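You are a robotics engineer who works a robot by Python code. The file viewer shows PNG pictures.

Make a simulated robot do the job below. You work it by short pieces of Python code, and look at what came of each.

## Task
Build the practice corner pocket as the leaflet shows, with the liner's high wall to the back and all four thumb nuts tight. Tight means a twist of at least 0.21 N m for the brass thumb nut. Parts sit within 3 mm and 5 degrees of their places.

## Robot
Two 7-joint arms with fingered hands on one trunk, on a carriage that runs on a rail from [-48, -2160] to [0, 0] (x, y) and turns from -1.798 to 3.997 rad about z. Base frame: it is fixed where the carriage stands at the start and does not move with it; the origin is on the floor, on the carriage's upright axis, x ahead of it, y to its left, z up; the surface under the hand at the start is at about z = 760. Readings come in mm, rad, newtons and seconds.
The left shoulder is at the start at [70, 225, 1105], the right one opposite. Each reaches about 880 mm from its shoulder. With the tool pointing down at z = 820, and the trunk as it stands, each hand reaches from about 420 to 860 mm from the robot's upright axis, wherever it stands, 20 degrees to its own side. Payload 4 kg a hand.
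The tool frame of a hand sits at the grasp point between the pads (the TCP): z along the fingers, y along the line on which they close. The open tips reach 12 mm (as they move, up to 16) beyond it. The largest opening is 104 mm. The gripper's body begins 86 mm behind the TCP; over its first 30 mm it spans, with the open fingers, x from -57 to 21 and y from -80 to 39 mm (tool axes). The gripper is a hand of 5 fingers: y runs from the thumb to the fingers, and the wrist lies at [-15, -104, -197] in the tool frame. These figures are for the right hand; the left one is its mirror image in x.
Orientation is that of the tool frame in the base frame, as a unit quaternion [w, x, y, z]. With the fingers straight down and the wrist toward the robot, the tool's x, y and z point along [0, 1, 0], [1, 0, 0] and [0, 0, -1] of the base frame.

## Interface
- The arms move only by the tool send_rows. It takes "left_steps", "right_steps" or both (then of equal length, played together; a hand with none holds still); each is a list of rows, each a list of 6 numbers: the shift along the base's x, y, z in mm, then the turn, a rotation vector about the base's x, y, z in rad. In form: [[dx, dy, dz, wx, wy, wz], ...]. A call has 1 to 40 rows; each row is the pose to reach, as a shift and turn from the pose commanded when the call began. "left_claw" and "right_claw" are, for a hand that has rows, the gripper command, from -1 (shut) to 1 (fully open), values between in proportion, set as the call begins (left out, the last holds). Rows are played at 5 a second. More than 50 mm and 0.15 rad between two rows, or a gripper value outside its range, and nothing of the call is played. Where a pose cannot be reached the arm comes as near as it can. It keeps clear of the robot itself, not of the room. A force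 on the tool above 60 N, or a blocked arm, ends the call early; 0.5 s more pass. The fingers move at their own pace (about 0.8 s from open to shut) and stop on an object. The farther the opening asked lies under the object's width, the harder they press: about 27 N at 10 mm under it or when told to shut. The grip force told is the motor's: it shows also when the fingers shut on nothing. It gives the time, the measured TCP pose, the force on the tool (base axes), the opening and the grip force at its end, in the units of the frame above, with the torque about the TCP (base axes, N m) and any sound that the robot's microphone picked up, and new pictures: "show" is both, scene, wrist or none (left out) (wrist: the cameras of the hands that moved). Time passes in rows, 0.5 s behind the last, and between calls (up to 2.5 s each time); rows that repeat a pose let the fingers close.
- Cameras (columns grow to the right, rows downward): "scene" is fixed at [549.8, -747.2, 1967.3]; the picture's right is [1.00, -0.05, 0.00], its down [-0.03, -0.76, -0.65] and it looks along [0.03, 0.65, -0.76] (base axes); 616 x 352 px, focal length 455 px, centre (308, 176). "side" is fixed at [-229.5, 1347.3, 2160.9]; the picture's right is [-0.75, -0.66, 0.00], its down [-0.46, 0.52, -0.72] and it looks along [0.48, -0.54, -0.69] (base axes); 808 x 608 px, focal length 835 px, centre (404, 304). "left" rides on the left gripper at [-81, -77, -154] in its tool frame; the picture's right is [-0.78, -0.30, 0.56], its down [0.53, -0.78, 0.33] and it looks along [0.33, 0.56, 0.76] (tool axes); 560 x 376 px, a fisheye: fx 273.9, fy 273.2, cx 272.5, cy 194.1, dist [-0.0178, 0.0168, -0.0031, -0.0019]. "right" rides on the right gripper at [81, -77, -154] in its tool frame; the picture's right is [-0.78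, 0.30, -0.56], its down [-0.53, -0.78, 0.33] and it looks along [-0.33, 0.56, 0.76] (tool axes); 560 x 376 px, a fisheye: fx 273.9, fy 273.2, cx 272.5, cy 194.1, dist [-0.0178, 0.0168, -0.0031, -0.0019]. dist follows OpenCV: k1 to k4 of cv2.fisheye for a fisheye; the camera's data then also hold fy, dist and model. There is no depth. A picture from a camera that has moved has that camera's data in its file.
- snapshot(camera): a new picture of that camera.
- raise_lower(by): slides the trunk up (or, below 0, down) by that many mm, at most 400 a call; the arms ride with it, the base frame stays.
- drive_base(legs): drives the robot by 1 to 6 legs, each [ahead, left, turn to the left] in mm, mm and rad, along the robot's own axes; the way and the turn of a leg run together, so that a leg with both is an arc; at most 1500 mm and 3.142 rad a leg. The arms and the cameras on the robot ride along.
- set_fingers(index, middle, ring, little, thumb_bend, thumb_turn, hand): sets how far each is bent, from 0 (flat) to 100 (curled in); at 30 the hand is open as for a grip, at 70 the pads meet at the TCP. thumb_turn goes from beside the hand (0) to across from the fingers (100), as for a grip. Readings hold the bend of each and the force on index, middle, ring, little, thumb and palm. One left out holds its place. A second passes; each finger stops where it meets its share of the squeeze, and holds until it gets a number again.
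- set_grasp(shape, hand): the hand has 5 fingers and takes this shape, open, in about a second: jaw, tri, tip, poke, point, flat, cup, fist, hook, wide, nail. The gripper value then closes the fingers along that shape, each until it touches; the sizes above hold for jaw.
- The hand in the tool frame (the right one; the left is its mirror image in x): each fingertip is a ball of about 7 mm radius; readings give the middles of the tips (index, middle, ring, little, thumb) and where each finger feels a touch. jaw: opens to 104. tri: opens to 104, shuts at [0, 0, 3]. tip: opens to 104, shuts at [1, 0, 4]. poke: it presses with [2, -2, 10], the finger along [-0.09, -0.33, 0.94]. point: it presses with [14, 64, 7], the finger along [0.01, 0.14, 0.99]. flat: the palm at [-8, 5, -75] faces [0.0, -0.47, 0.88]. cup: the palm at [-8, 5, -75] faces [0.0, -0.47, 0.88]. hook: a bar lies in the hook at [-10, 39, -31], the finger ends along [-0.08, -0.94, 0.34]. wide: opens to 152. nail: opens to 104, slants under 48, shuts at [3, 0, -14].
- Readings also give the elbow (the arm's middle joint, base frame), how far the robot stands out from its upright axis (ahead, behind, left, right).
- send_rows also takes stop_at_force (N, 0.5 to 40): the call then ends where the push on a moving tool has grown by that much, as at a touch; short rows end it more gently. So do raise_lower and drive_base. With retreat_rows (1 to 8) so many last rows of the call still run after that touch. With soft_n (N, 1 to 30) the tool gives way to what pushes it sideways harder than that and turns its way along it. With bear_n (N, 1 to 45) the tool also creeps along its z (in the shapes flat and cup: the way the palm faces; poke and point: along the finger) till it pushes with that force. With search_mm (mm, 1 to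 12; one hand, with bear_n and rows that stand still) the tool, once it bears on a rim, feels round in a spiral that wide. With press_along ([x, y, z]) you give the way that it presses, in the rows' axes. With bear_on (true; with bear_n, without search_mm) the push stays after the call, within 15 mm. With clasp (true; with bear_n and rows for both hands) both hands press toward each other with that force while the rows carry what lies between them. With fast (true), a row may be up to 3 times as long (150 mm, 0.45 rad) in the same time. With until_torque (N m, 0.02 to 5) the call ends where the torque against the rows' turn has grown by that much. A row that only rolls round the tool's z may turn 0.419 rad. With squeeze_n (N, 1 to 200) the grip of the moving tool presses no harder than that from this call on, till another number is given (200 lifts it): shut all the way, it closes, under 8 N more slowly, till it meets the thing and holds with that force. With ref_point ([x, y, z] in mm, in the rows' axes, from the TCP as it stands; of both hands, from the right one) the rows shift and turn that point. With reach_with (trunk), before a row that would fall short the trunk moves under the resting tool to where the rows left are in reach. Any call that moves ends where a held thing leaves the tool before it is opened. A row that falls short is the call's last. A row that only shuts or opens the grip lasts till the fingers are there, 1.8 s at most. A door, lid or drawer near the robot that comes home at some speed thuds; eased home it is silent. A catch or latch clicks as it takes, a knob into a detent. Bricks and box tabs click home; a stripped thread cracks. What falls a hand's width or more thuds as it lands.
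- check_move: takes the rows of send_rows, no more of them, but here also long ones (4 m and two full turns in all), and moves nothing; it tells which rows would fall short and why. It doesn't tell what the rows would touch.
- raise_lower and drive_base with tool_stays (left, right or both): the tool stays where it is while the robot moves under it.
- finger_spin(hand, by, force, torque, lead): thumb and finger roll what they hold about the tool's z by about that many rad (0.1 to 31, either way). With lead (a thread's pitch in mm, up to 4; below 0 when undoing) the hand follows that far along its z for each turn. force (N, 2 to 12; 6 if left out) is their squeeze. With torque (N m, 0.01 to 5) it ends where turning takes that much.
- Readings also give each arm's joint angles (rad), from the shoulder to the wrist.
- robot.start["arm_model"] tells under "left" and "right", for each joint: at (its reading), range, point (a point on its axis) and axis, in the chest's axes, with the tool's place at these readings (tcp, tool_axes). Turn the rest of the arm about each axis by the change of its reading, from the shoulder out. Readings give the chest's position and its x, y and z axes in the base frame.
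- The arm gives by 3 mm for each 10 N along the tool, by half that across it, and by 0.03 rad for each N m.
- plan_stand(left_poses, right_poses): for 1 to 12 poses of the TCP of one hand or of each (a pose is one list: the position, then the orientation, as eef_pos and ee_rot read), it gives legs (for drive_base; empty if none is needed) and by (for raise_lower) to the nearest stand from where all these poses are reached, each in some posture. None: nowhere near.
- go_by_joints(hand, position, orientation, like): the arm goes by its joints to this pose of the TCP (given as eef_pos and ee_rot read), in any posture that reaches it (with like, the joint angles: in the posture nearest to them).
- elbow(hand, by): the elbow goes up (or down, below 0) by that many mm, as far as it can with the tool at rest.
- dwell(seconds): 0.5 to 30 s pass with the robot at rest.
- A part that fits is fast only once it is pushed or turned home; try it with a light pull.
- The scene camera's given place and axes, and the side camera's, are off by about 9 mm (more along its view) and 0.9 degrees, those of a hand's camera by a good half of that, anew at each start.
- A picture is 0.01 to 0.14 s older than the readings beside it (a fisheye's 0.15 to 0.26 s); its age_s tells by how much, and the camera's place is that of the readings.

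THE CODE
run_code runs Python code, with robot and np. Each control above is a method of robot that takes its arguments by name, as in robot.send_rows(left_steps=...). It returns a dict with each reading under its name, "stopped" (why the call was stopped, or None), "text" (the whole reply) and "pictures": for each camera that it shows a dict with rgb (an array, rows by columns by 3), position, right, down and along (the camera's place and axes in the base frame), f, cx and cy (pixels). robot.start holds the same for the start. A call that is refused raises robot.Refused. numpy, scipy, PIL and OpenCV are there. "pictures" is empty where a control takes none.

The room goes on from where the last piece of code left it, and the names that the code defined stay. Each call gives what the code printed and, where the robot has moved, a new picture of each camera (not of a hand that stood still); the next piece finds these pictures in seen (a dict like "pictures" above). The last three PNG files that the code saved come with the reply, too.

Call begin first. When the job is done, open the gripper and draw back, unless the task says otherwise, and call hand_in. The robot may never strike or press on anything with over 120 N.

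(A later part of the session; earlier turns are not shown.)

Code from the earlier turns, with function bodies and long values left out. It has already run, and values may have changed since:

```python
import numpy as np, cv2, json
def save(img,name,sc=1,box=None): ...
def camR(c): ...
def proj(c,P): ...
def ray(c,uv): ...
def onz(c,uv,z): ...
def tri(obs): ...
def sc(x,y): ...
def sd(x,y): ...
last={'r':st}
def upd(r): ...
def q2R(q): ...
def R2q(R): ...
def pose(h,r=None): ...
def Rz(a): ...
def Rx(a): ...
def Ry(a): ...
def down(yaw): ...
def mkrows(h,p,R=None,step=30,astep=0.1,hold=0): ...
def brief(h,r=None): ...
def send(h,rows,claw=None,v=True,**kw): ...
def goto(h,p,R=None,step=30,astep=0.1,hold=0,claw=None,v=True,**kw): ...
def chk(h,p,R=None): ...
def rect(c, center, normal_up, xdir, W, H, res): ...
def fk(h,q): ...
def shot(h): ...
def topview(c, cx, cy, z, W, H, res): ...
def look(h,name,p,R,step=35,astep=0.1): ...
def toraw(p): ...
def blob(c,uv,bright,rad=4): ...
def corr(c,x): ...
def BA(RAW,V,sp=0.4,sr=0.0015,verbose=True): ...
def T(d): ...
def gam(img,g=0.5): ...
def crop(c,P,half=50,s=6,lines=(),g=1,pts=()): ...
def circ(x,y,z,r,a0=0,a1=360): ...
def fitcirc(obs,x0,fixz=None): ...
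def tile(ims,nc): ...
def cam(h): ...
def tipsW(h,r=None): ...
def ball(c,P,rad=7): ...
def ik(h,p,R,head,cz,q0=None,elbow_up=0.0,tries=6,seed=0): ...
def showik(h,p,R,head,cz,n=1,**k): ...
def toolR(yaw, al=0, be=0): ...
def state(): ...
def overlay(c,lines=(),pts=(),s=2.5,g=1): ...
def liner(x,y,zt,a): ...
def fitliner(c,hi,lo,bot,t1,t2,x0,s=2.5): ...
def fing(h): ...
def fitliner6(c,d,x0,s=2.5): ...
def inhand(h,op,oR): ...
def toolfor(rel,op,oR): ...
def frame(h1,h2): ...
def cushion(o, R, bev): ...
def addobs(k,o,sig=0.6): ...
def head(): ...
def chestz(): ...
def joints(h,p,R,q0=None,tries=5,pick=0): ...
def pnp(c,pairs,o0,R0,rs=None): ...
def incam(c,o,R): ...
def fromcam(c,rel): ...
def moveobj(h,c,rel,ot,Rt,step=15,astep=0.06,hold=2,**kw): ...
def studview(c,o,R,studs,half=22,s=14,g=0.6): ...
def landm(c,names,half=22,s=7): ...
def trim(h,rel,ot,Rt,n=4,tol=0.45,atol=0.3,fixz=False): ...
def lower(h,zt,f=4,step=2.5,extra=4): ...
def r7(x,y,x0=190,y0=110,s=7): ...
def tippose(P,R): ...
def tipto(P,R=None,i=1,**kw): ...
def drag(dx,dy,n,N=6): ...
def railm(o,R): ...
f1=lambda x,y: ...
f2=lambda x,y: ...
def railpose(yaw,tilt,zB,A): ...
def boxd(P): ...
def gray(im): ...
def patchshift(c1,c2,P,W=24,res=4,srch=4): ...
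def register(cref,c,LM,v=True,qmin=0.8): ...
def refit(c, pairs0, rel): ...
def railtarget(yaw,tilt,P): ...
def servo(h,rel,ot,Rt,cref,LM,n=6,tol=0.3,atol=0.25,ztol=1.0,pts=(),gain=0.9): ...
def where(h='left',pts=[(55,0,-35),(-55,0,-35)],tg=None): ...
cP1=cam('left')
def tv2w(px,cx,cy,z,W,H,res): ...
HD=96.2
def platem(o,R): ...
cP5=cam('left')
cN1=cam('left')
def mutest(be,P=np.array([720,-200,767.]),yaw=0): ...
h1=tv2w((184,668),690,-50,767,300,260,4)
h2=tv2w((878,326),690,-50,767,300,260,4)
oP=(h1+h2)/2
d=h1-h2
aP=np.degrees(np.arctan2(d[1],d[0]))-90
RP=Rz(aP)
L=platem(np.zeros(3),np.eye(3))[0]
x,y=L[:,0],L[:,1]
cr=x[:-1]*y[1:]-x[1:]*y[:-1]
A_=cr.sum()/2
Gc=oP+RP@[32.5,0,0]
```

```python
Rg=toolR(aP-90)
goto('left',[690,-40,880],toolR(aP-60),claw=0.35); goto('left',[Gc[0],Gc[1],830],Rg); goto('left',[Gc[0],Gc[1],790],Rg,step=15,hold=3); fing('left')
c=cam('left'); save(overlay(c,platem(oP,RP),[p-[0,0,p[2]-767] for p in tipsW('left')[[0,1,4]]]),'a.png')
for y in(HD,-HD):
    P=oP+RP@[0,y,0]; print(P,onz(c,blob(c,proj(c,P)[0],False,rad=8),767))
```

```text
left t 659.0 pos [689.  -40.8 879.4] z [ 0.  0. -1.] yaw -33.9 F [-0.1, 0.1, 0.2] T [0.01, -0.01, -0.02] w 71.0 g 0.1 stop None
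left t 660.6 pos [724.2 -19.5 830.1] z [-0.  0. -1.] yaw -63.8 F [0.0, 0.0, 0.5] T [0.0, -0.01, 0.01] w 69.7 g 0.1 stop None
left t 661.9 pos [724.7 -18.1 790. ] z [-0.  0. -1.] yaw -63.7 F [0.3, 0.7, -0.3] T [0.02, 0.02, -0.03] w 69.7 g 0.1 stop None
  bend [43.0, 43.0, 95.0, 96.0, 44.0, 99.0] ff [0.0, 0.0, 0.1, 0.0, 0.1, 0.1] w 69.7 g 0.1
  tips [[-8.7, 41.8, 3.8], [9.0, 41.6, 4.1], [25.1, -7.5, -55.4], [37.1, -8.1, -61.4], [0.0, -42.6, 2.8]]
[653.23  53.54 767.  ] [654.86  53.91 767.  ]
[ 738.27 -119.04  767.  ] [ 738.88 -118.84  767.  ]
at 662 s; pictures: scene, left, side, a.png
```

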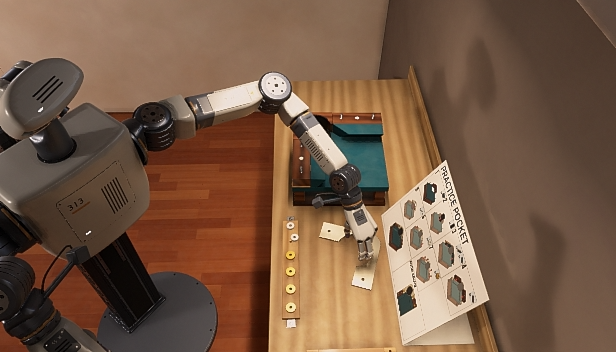

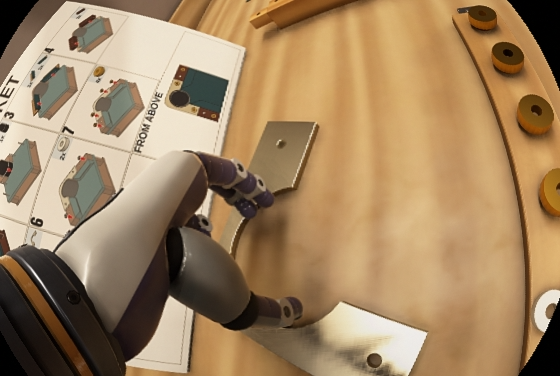

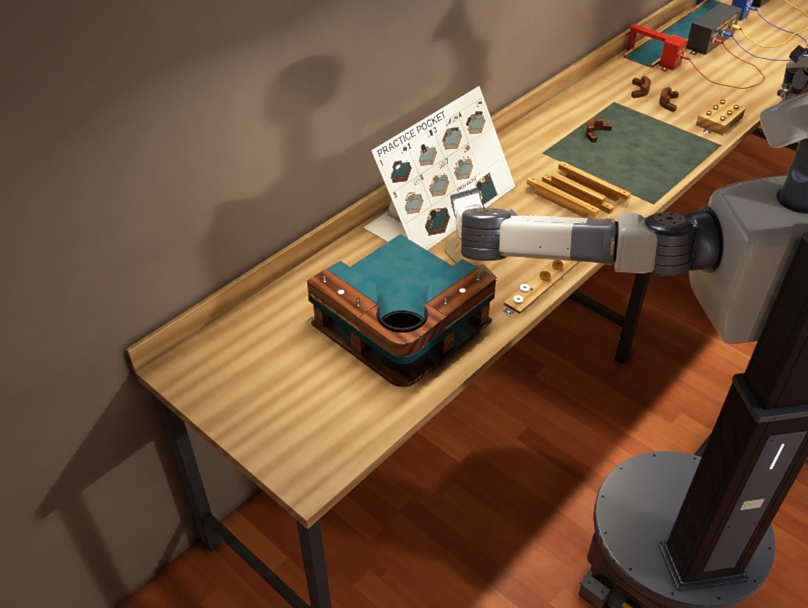

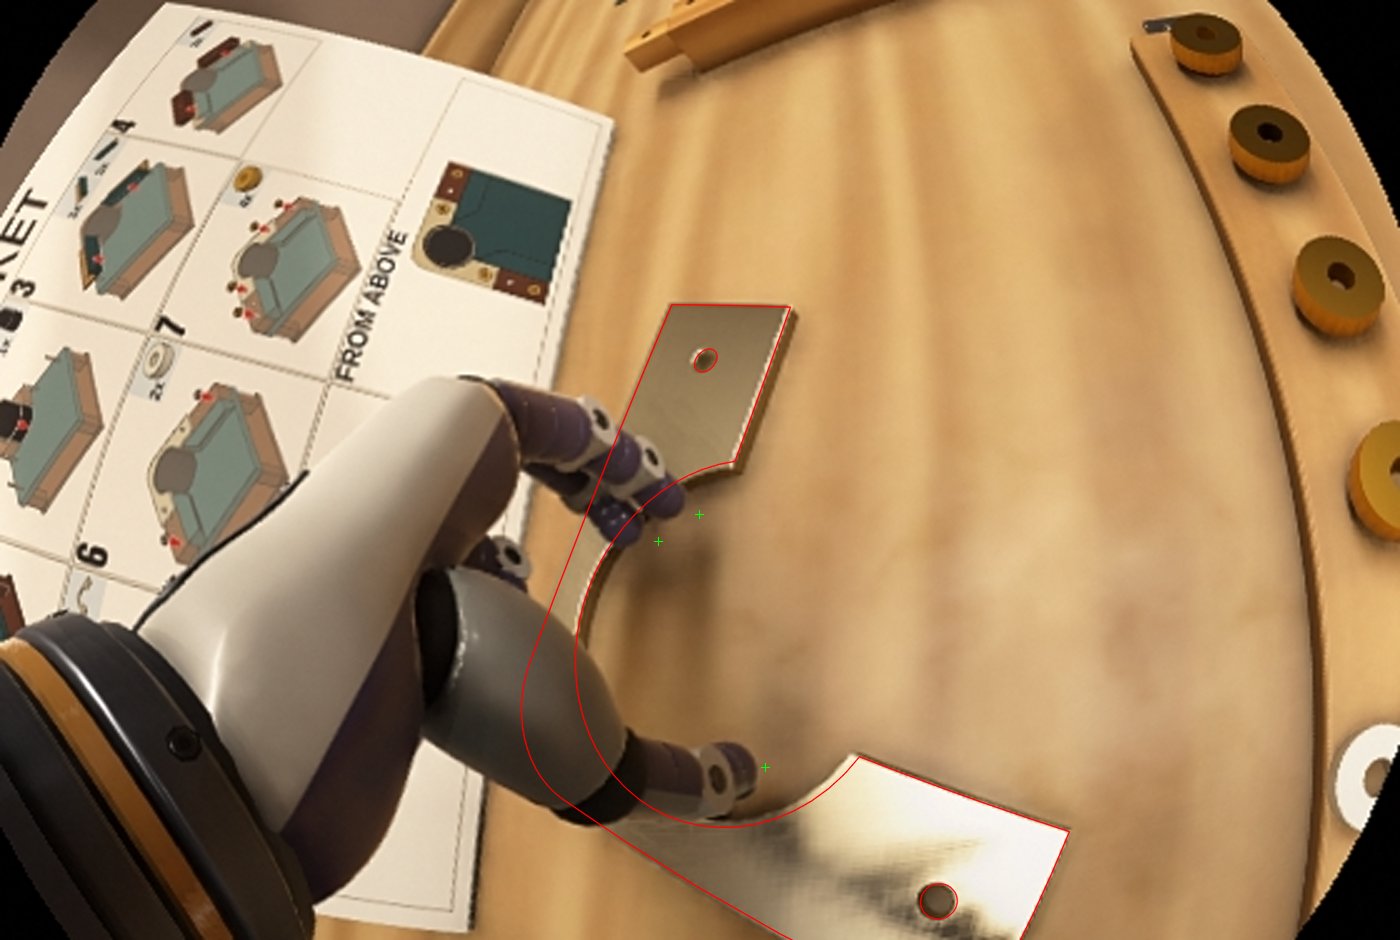

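```python
def rel_t(h='left'):
    r=last['r']; print('   touch-tip',[None if t is None else np.round(np.array(t)-p,1).tolist() for t,p in zip(r[h+'_touch'],r[h+'_fingertips'])] if r.get(h+'_touch') else None,'ff',r[h+'_finger forces'],'tips',[r[h+'_fingertips'][i] for i in(0,1,4)])
send('left',[[1.0,0.5,-1.5*(i+1),0,0,0] for i in range(16)],stop_at_force=2.5); rel_t()
send('left',[[0,0,0,0,0,0]]*5,bear_n=4); rel_t()
for cl in(0.6,0.72,0.85):
    send('left',[[0,0,0,0,0,0]]*4,claw=cl); rel_t()
c=cam('left'); save(overlay(c,platem(oP,RP)),'a.png')
```

```text
left t 665.3 pos [726.9 -17.6 771.8] z [ 0.  0. -1.] yaw -63.8 F [0.4, 0.2, 0.3] T [0.0, -0.02, -0.02] w 69.5 g 0.2 stop stopped in row 15 (left hand): the force on the tool changed by as much as was asked; the commanded pose now lies on the row's line, as far along as the tool got
   touch-tip [None, [3.4, 0.7, 8.1], None, None, None] ff [0.0, 0.5, 0.1, 0.1, 0.0, 0.0] tips [[-8.7, 41.8, 3.8], [9.0, 41.6, 4.1], [0.0, -42.6, 2.8]]
left t 666.7 pos [727.  -17.8 771.5] z [ 0. -0. -1.] yaw -63.7 F [-0.6, 0.1, 4.1] T [-0.13, -0.09, -0.02] w 69.5 g 0.1 stop None
   touch-tip [None, [2.9, -0.4, 7.9], None, None, None] ff [0.0, 3.9, 0.0, 0.0, 0.1, 0.0] tips [[-8.7, 41.8, 3.8], [9.0, 41.6, 4.1], [0.0, -42.6, 2.8]]
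left t 668.5 pos [726.9 -17.7 771.7] z [ 0. -0. -1.] yaw -63.5 F [-0.7, 1.0, 4.6] T [-0.16, -0.15, -0.01] w 81.6 g 0.1 stop None
   touch-tip [None, [2.2, 6.0, 4.5], None, None, None] ff [0.0, 4.6, 0.0, 0.0, 0.0, 0.1] tips [[-7.4, 46.2, 5.4], [9.0, 45.7, 3.6], [-0.2, -45.5, 4.7]]
left t 670.7 pos [727.9 -15.9 772.7] z [ 0.  0. -1.] yaw -63.7 F [-0.2, 0.3, 2.5] T [0.19, 0.1, -0.02] w 85.4 g 0.0 stop None
   touch-tip [[-5.3, 6.1, 0.4], [3.6, 8.2, 3.1], None, None, [-3.0, -9.0, 0.9]] ff [5.7, 11.5, 0.0, 0.0, 15.7, 0.1] tips [[-8.0, 49.0, 4.3], [8.8, 47.3, 3.4], [0.0, -45.2, 4.3]]
left t 672.6 pos [726.9 -16.1 773.3] z [-0.    0.01 -1.  ] yaw -63.8 F [0.4, 2.4, 4.6] T [0.39, 0.32, -0.09] w 94.1 g 0.1 stop None
   touch-tip [[-5.3, 6.5, 2.3], [4.1, 7.0, 2.2], None, None, [-3.0, -8.4, 0.1]] ff [10.8, 19.4, 0.1, 0.0, 28.6, 0.1] tips [[-7.4, 54.0, 3.3], [7.9, 52.4, 3.9], [-0.7, -40.6, 5.5]]
at 673 s; pictures: scene, left, side, a.png
```

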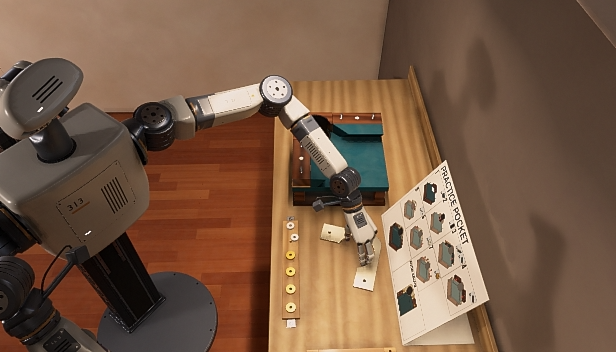

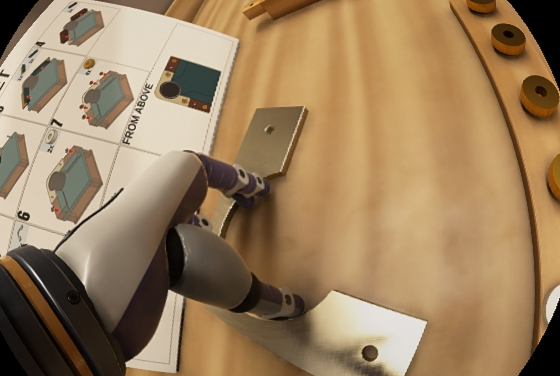

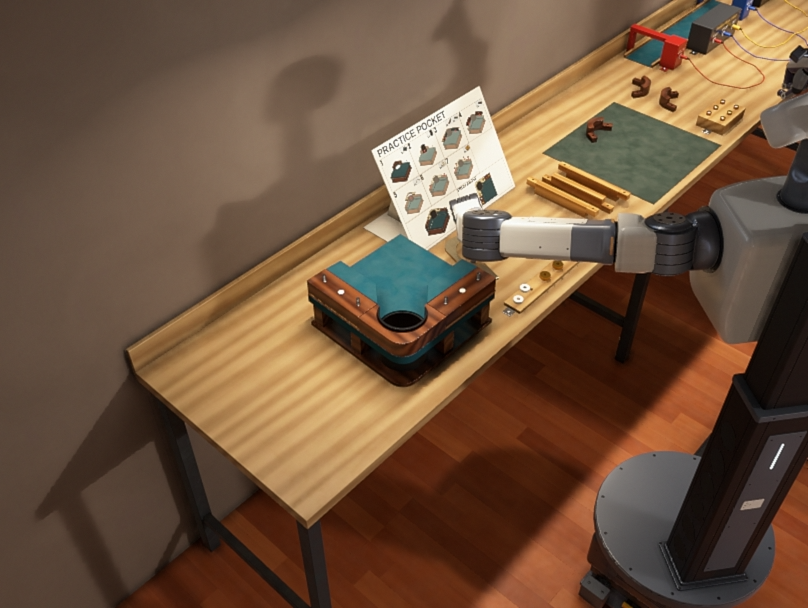

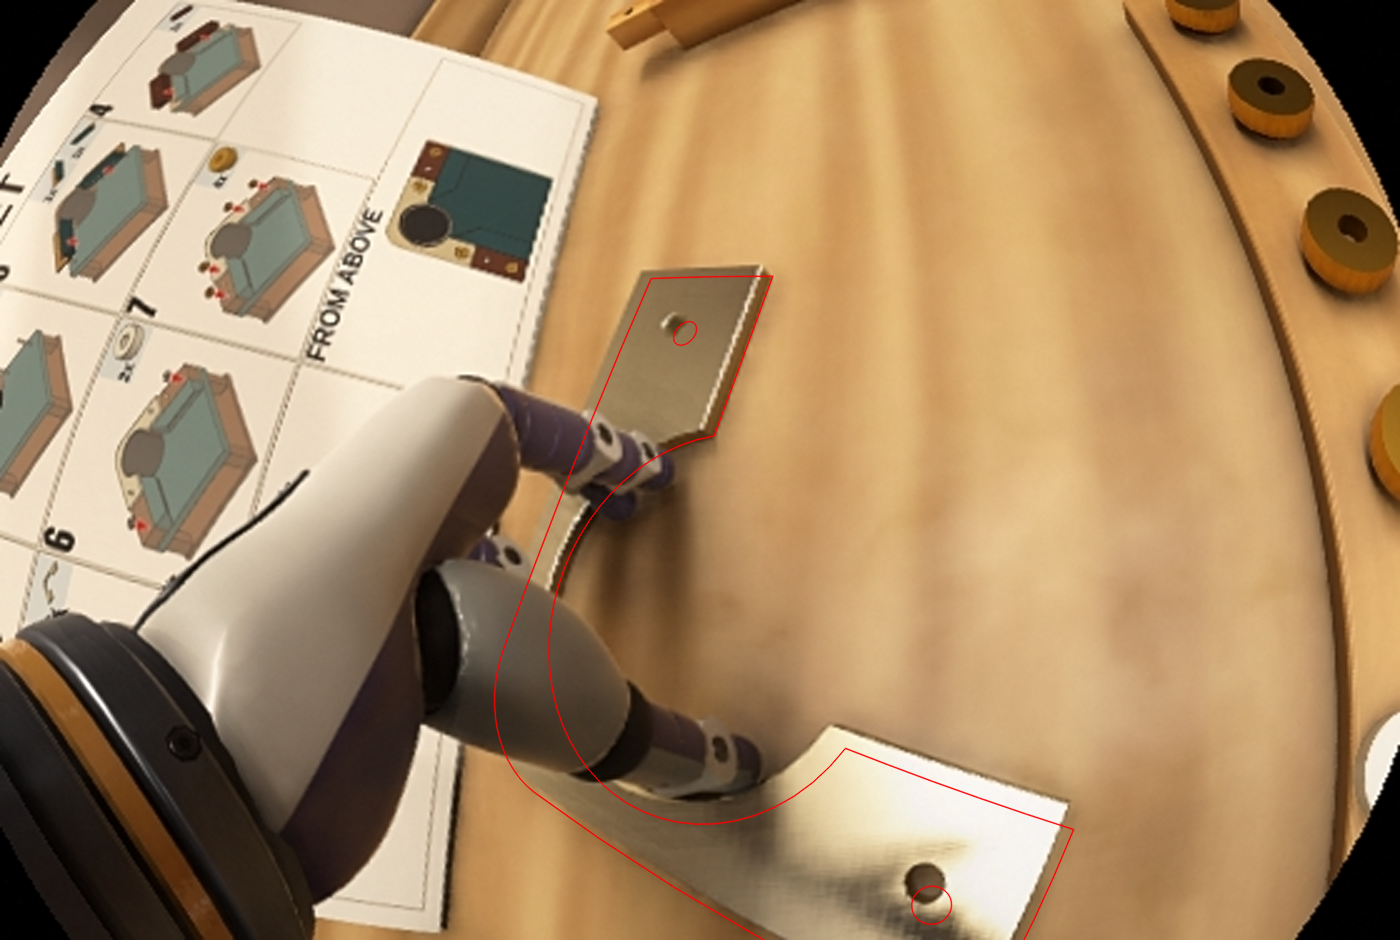

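```python
def holes(c,u):
    return [blob(c,x,False,rad=r) for x,r in zip(u,(10,6))]
uP=holes(c,[toraw((925,882)),toraw((676,323))]); print(uP)
send('left',[[0,0,1.5*(i+1),0,0,0] for i in range(8)]+[[0,0,12,0,0,0]]*4); rel_t()
c=cam('left'); print(holes(c,uP)); save(overlay(c),'a.png')
```

```text
[array([368.5 , 352.91]), array([269.85, 129.5 ])]
left t 675.6 pos [727. -17. 778.] z [-0. -0. -1.] yaw -63.9 F [0.3, 0.7, -2.3] T [0.02, 0.02, 0.01] w 96.3 g 0.1 stop None
   touch-tip [[-4.8, 7.6, 4.8], [4.2, 8.2, 3.5], None, None, [-1.5, -7.1, -1.2]] ff [9.8, 21.6, 0.0, 0.1, 29.8, 0.1] tips [[-7.9, 54.2, 3.2], [8.2, 53.4, 3.1], [-2.0, -39.9, 6.4]]
[array([369.97, 348.4 ]), array([267.7 , 127.59])]
at 676 s; pictures: scene, left, side, a.png
```

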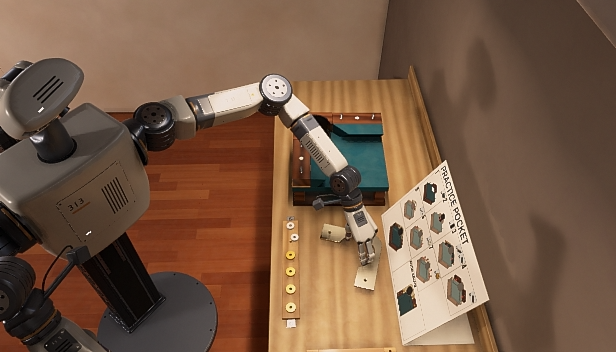

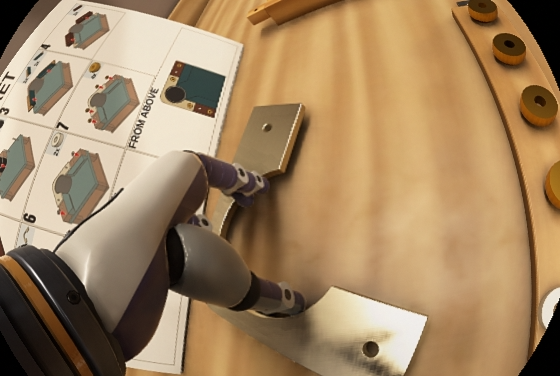

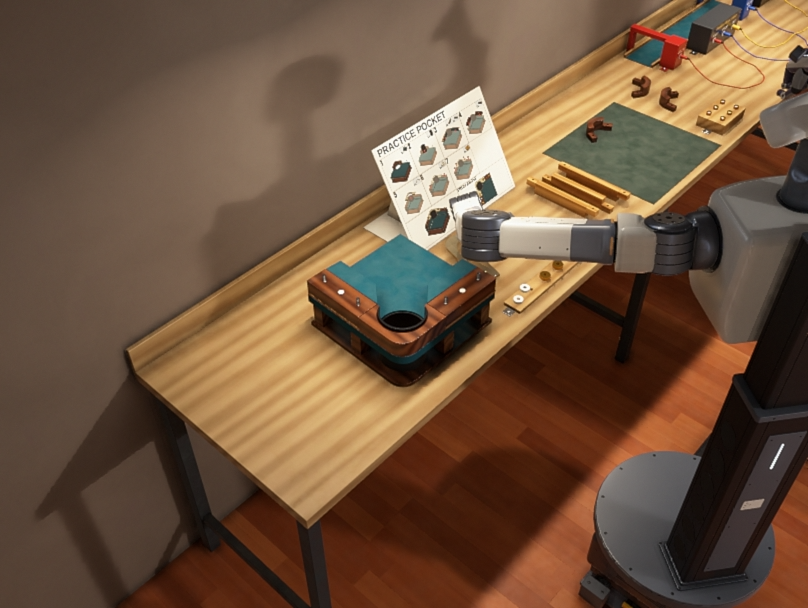

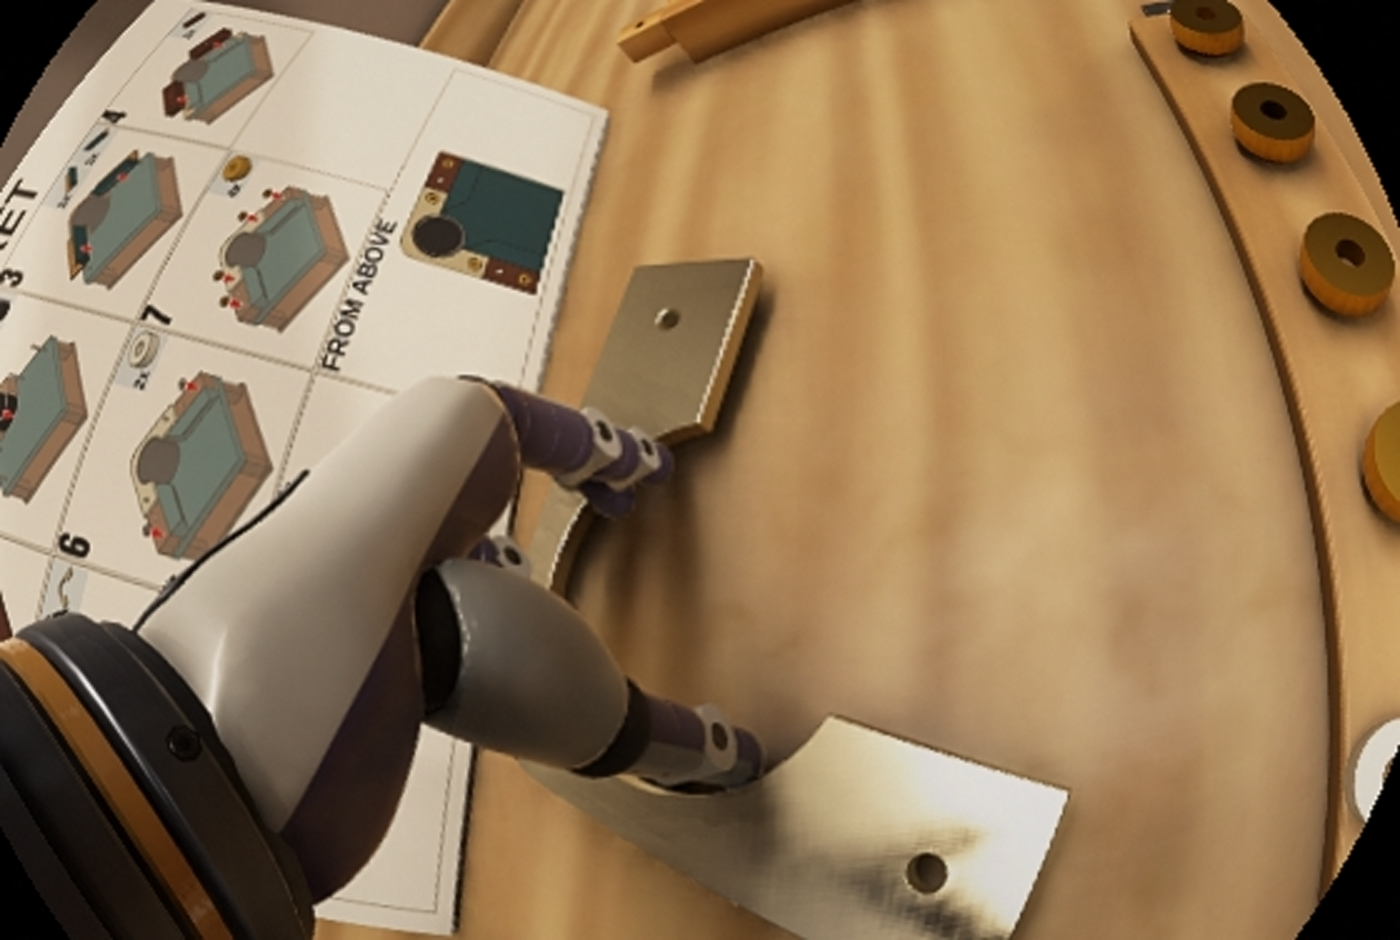

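```python
uP=holes(c,uP)
send('left',[[0,0,2*(i+1),0,0,0] for i in range(5)]+[[0,0,10,0,0,0]]*3); rel_t()
for i in range(4):
    c=cam('left'); uP=holes(c,uP); print(uP); upd(robot.dwell(seconds=3)); brief('left'); rel_t()
c=cam('left'); uP=holes(c,uP); print(uP); save(overlay(c,g=0.8),'a.png')
```

```text
left t 677.7 pos [726.7 -15.3 790.4] z [-0. -0. -1.] yaw -63.9 F [0.4, -0.1, -2.6] T [0.03, 0.0, -0.01] w 91.5 g 0.1 stop None
   touch-tip [[-3.8, 4.8, 3.0], [4.0, 7.0, 2.2], None, None, [-0.6, -6.7, -1.1]] ff [7.4, 21.1, 0.1, 0.0, 28.5, 0.1] tips [[-10.6, 54.8, 2.0], [9.8, 52.9, 3.6], [1.3, -41.3, 6.3]]
[array([366.16, 352.18]), array([268.52, 129.79])]
left t 680.7 pos [726.6 -15.3 790.3] z [-0. -0. -1.] yaw -63.9 F [-0.8, -1.0, -3.7] T [0.04, 0.02, 0.01] w 94.7 g 0.1 stop None
   touch-tip [[-4.1, 6.5, 3.1], [3.5, 6.3, 2.0], None, None, [2.0, -6.6, -0.4]] ff [7.9, 19.1, 0.1, 0.0, 27.9, 0.0] tips [[-7.6, 55.5, 2.9], [9.4, 54.2, 4.2], [-0.2, -40.3, 6.9]]
[array([367.61, 351.34]), array([271.06, 131.18])]
left t 683.7 pos [726.6 -15.3 790.3] z [-0. -0. -1.] yaw -63.9 F [0.3, 0.0, -2.4] T [0.01, 0.0, 0.01] w 93.7 g 0.1 stop None
   touch-tip [[-4.4, 5.0, 4.6], [3.8, 7.2, 1.7], None, None, [0.4, -6.0, 0.9]] ff [2.8, 22.9, 0.1, 0.0, 26.1, 0.1] tips [[-8.5, 52.2, 4.9], [9.2, 49.8, 4.3], [1.0, -44.4, 5.2]]
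[array([367.72, 357.45]), array([275.69, 136.86])]
left t 686.7 pos [726.6 -15.3 790.3] z [-0.  0. -1.] yaw -63.9 F [-0.5, 0.0, -3.1] T [-0.01, 0.01, -0.01] w 96.1 g 0.0 stop None
   touch-tip [[-4.8, 6.9, 4.7], [4.6, 7.8, 1.8], None, None, [0.2, -7.8, 0.6]] ff [7.6, 20.2, 0.1, 0.0, 29.4, 0.0] tips [[-8.5, 54.3, 3.9], [8.7, 53.8, 4.0], [1.1, -40.1, 5.9]]
[array([366.44, 351.57]), array([272.49, 133.44])]
left t 689.7 pos [726.7 -15.3 790.4] z [-0. -0. -1.] yaw -63.9 F [0.1, 0.4, -2.6] T [0.06, 0.02, -0.03] w 94.6 g 0.1 stop None
   touch-tip [[-0.1, 4.2, 5.2], [3.0, 5.8, 1.7], None, None, [-0.3, -7.2, 0.8]] ff [0.9, 23.3, 0.1, 0.0, 25.0, 0.0] tips [[-7.7, 54.3, 4.1], [9.6, 49.9, 3.7], [0.7, -44.7, 5.9]]
[array([367.97, 358.05]), array([276.96, 140.39])]
at 690 s; pictures: scene, left, side, a.png
```

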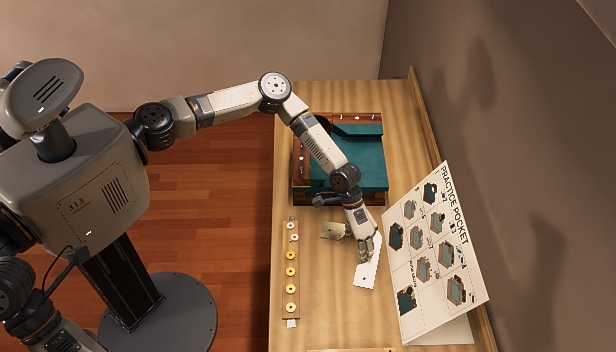

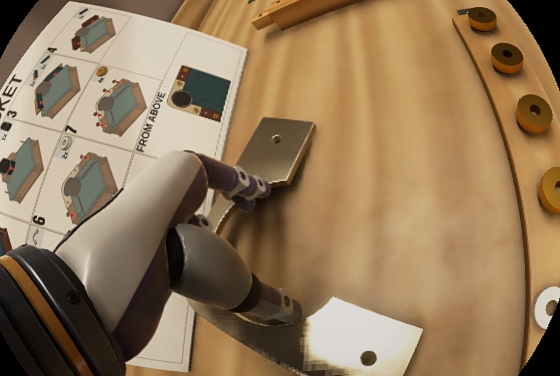

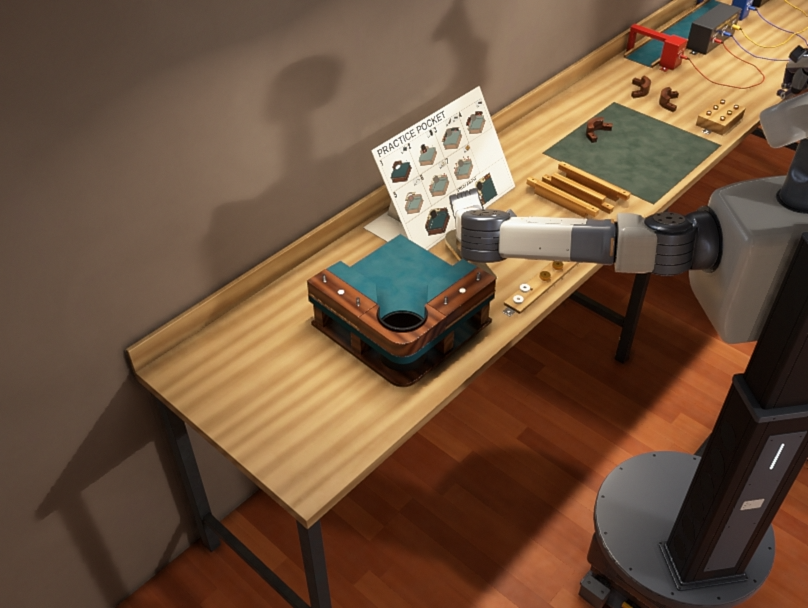

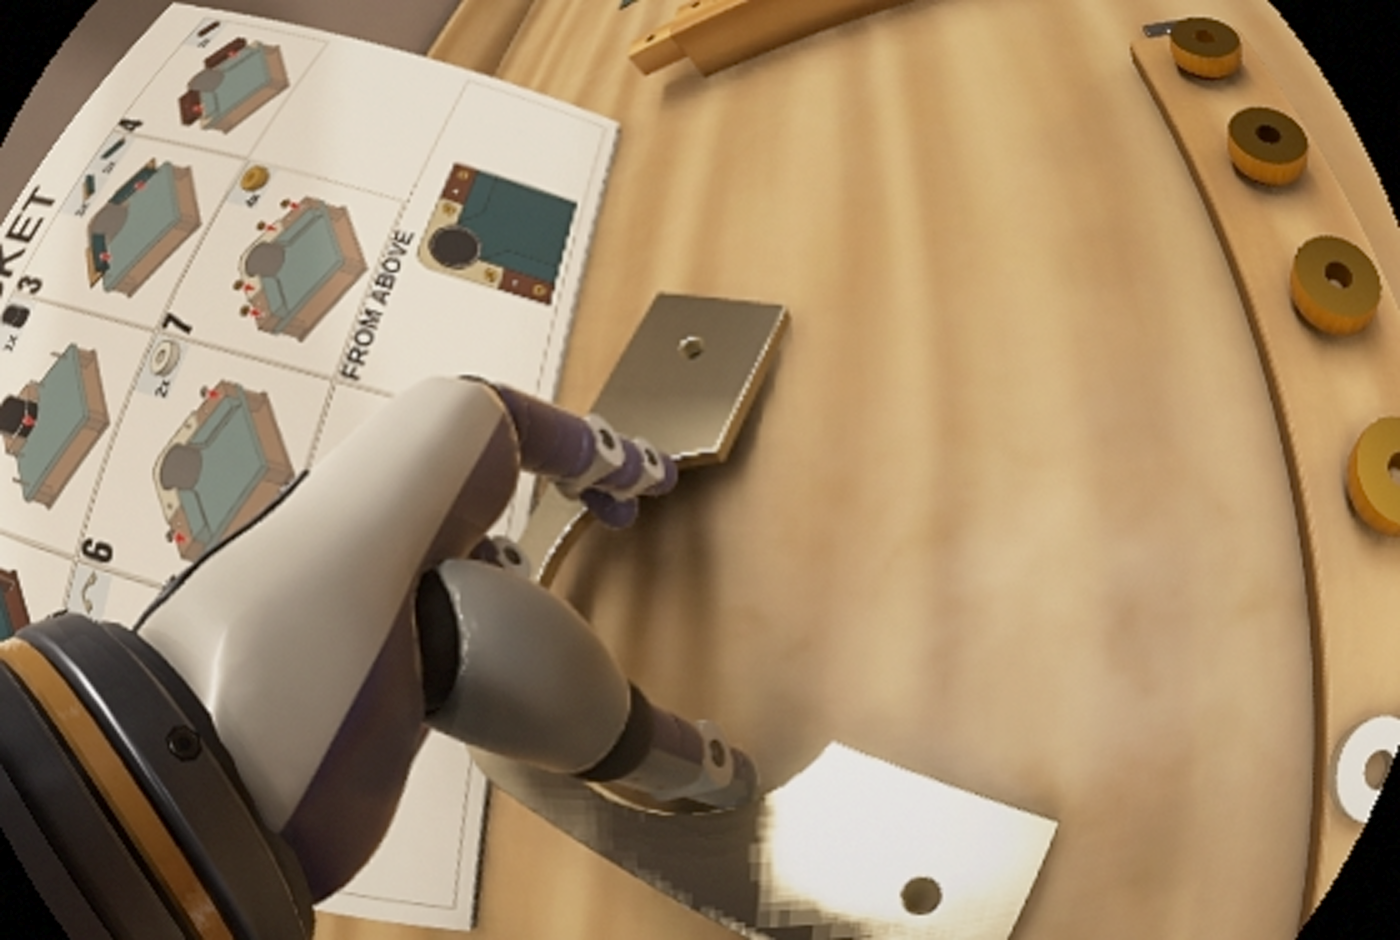

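```python
send('left',[[0,0,-1.5*(i+1),0,0,0] for i in range(16)],stop_at_force=5); rel_t()
send('left',[[0,0,0,0,0,0]]*4,claw=0.68); rel_t()
send('left',[[0,0,0,0,0,0]]*4,claw=0.4); rel_t()
send('left',[[0,0,2,0,0,0]]*3)
c=cam('left'); uP=holes(c,[toraw((925,895)),toraw((682,335))]); print(uP)
h1=onz(c,uP[0],768); h2=onz(c,uP[1],768); print(h1,h2,np.linalg.norm(h1-h2))
oP=(h1+h2)/2; d=h1-h2; aP=np.degrees(np.arctan2(d[1],d[0]))-90; RP=Rz(aP); print(oP,aP)
p,R=pose('left'); print('centre in tool',R.T@(oP+RP@[33,0,0]-p))
save(overlay(c,platem(oP,RP),uP and [h1,h2],g=0.8),'a.png'); save(topview(c,700,-35,768,260,230,4),'b.png')
```

```text
left t 692.5 pos [727.3 -18.1 780.5] z [ 0.   -0.01 -1.  ] yaw -64.0 F [0.0, 0.2, 0.6] T [-0.01, 0.02, 0.0] w 101.3 g 0.0 stop stopped in row 11 (left hand): the force on the tool changed by as much as was asked; the commanded pose now lies on the row's line, as far along as the tool got
   touch-tip None ff [0.0, 0.0, 0.0, 0.0, 0.1, 0.1] tips [[-8.1, 50.8, 5.1], [8.6, 57.0, 3.6], [0.0, -58.4, 2.2]]
left t 694.1 pos [726.1 -16.9 780.4] z [ 0.  0. -1.] yaw -63.9 F [-0.3, 0.1, 1.0] T [-0.02, -0.01, -0.01] w 87.2 g 0.0 stop None
   touch-tip [None, [3.9, 1.0, 8.1], None, None, None] ff [0.1, 0.4, 0.0, 0.0, 0.0, 0.1] tips [[-9.0, 50.7, 3.6], [7.6, 51.8, 3.9], [-0.2, -52.5, 2.8]]
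left t 695.7 pos [726.1 -17.  780.2] z [ 0.  0. -1.] yaw -64.0 F [0.3, 0.3, 0.0] T [0.0, -0.02, 0.05] w 72.8 g 0.0 stop None
   touch-tip None ff [0.0, 0.0, 0.0, 0.0, 0.0, 0.0] tips [[-7.8, 42.8, 4.1], [9.0, 42.8, 4.1], [-0.6, -44.0, 2.9]]
left t 696.4 pos [726.3 -18.3 781. ] z [ 0. -0. -1.] yaw -64.0 F [0.7, -0.4, 0.0] T [0.0, 0.03, 0.01] w 72.8 g 0.1 stop None
[array([374.79, 370.41]), array([278.9 , 124.89])]
[652.49  58.93 768.  ] [ 739.5  -135.23  768.  ] 212.77182608272167
[696.   -38.15 768.  ] 24.137986274143216
centre in tool [-2.95  5.6  13.01]
at 696 s; pictures: scene, left, side, a.png, b.png
```

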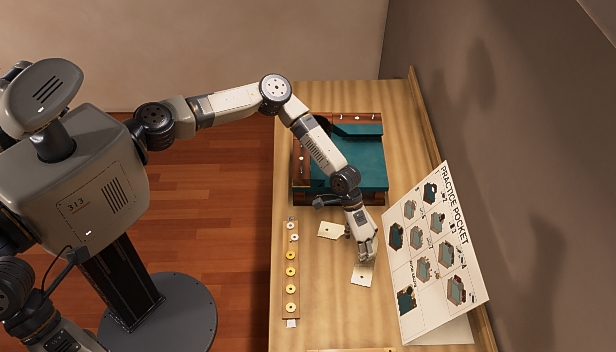

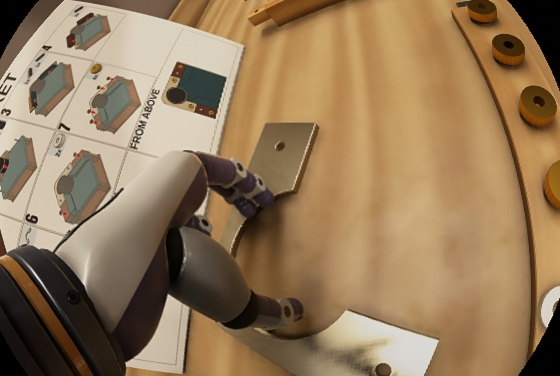

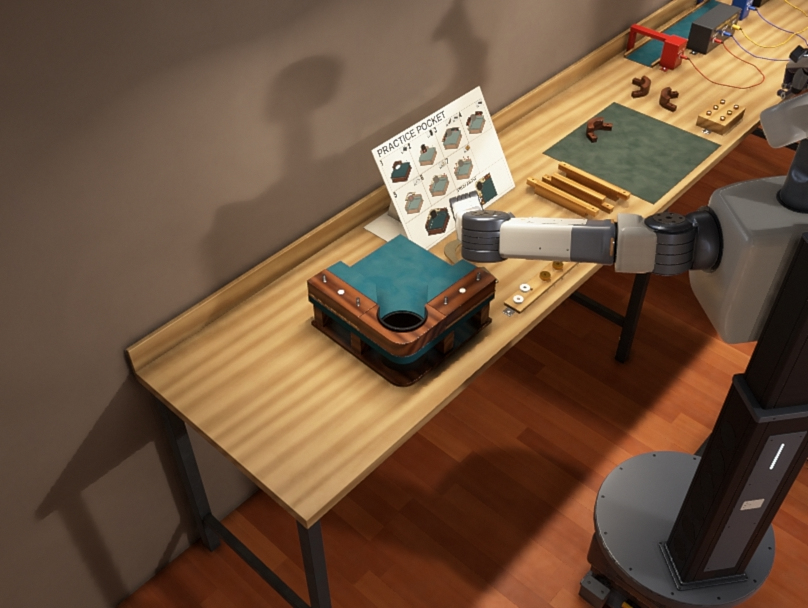

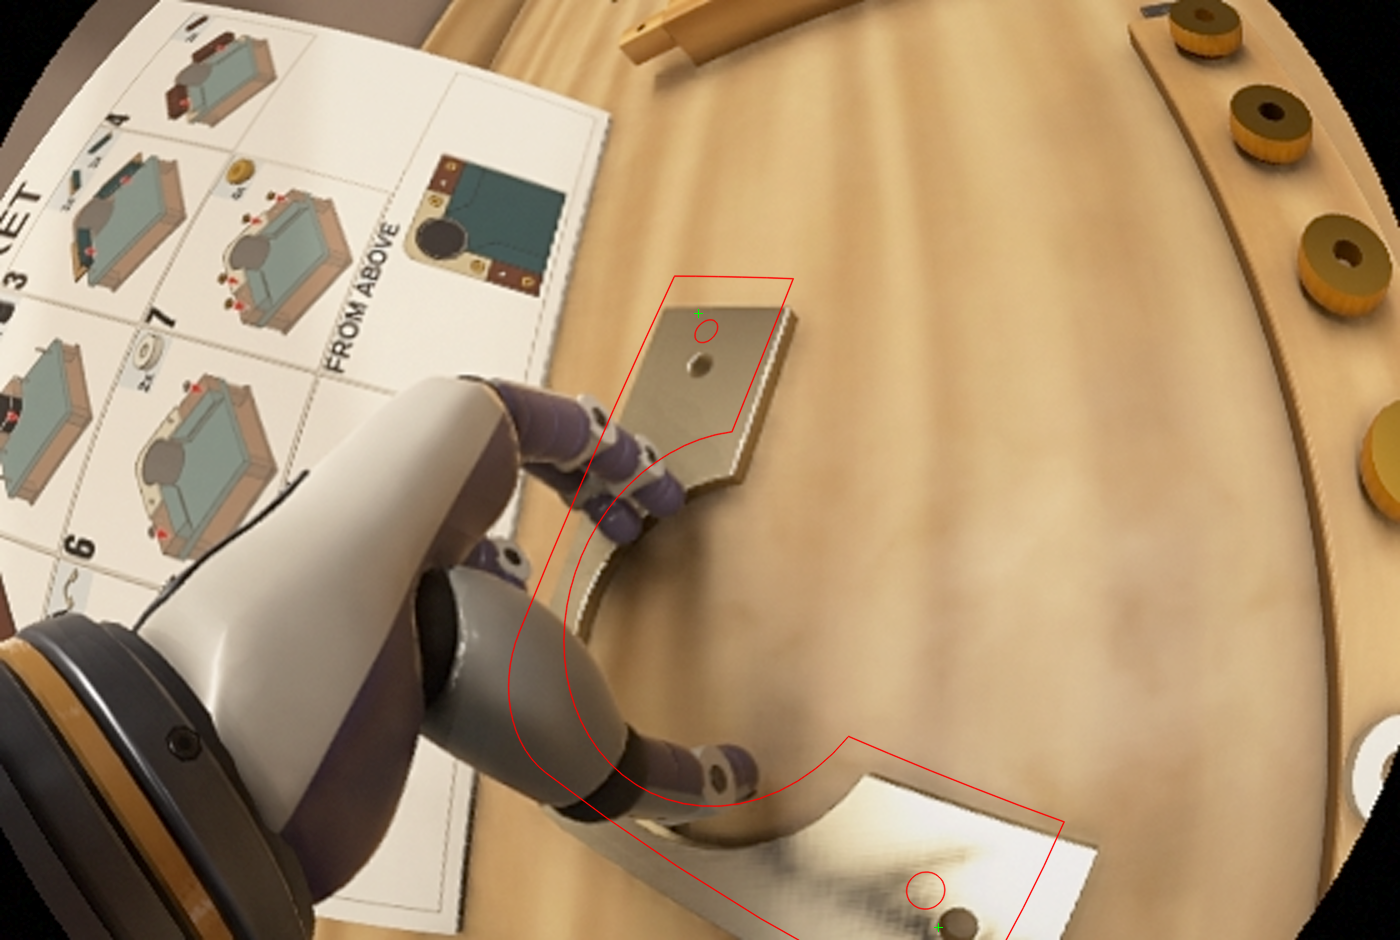

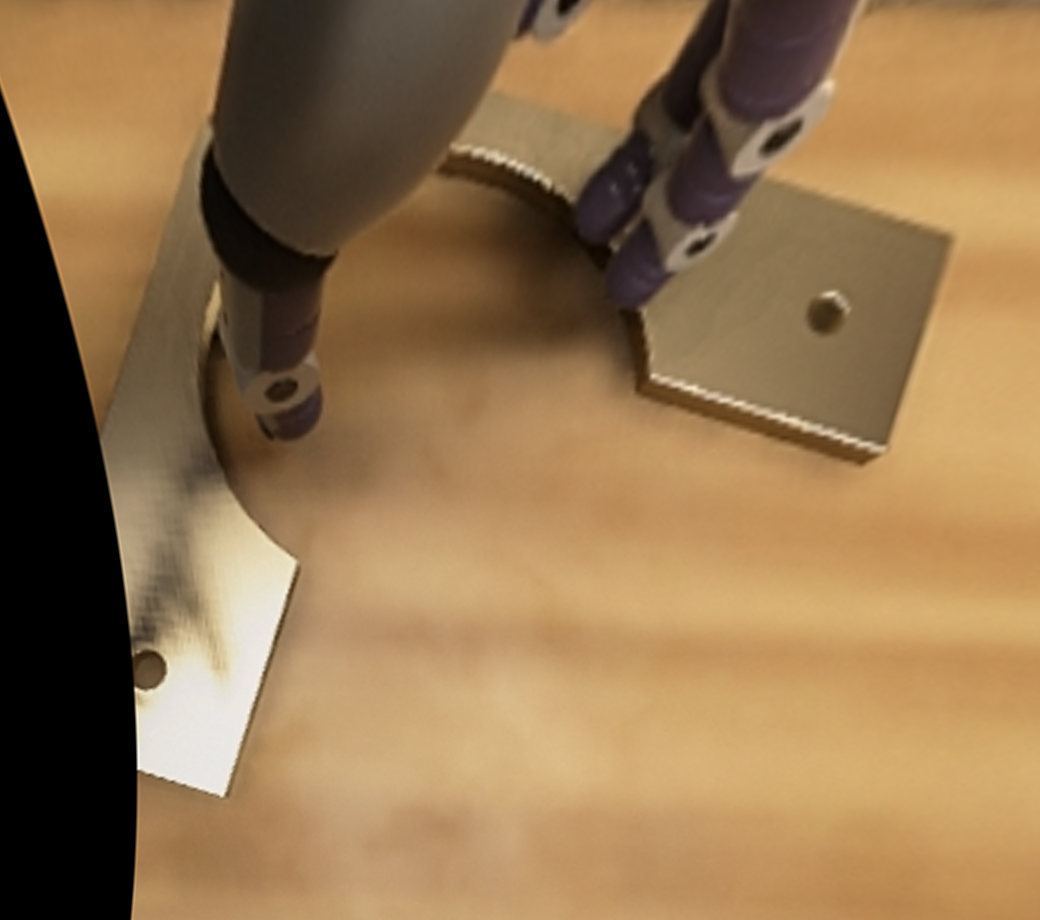

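```python
send('left',[[0,0,15,0,0,0],[0,0,40,0,0,0],[0,0,70,0,0,0]])
goto('left',[690,-10,880],toolR(-30),hold=2); upd(robot.dwell(seconds=0.5)); cP6=cam('left')
goto('left',[590,20,860],toolR(-30)); upd(robot.set_grasp(shape='tip',hand='left'))
goto('left',[560,50,830],toolR(-45),claw=-0.1,hold=4); upd(robot.dwell(seconds=0.5)); cN2=cam('left'); fing('left'); state()
save(overlay(cN2),'a.png'); save(topview(cP6,690,-35,768,260,230,4),'b.png')
save(tile([topview(cN1,535,-55,780,330,70,4.5),topview(cN2,535,-55,780,330,70,4.5),topview(cP1,535,-55,780,330,70,4.5)],1),'c.png')
```

```text
left t 697.5 pos [725.5 -15.6 852.3] z [ 0. -0. -1.] yaw -63.8 F [0.0, 0.1, -0.3] T [-0.02, -0.02, 0.0] w 72.8 g 0.1 stop None
left t 699.2 pos [690.5 -10.8 880.4] z [ 0.  0. -1.] yaw -29.9 F [-1.0, 0.5, -0.2] T [0.02, -0.03, 0.02] w 72.8 g 0.0 stop None
left t 701.0 pos [590.3  20.3 858.4] z [-0. -0. -1.] yaw -30.4 F [-0.3, 0.0, 0.0] T [0.01, 0.01, -0.02] w 72.8 g 0.1 stop None
left t 703.9 pos [559.9  49.5 830.1] z [ 0.  0. -1.] yaw -44.6 F [-0.5, -0.3, 0.1] T [-0.04, 0.01, -0.01] w 45.6 g 0.1 stop None
  bend [52.0, 93.0, 95.0, 96.0, 52.0, 100.0] ff [0.0, 0.0, 0.0, 0.1, 0.1, 0.1] w 45.8 g 0.2
  tips [[0.1, 30.5, 3.8], [8.9, -3.7, -46.7], [24.9, -6.3, -55.1], [35.9, -7.8, -61.8], [-1.0, -31.1, 3.8]]
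base [-2.1, 0.7, -0.703] deg -40.3 chest [0.3, 0.2, 1162.7] stop None
   left [559.9, 49.5, 830.2] q [1.258, 1.707, -1.785, 2.229, 0.742, -0.62, 0.853] elb [395.4, 406.5, 1163.6]
   right [220.8, -483.3, 1185.3] q [2.346, 1.018, -1.752, 2.051, -1.543, 1.478, -2.124] elb [-159.5, -521.6, 1296.6]
at 704 s; pictures: scene, left, side, a.png, b.png, c.png
```

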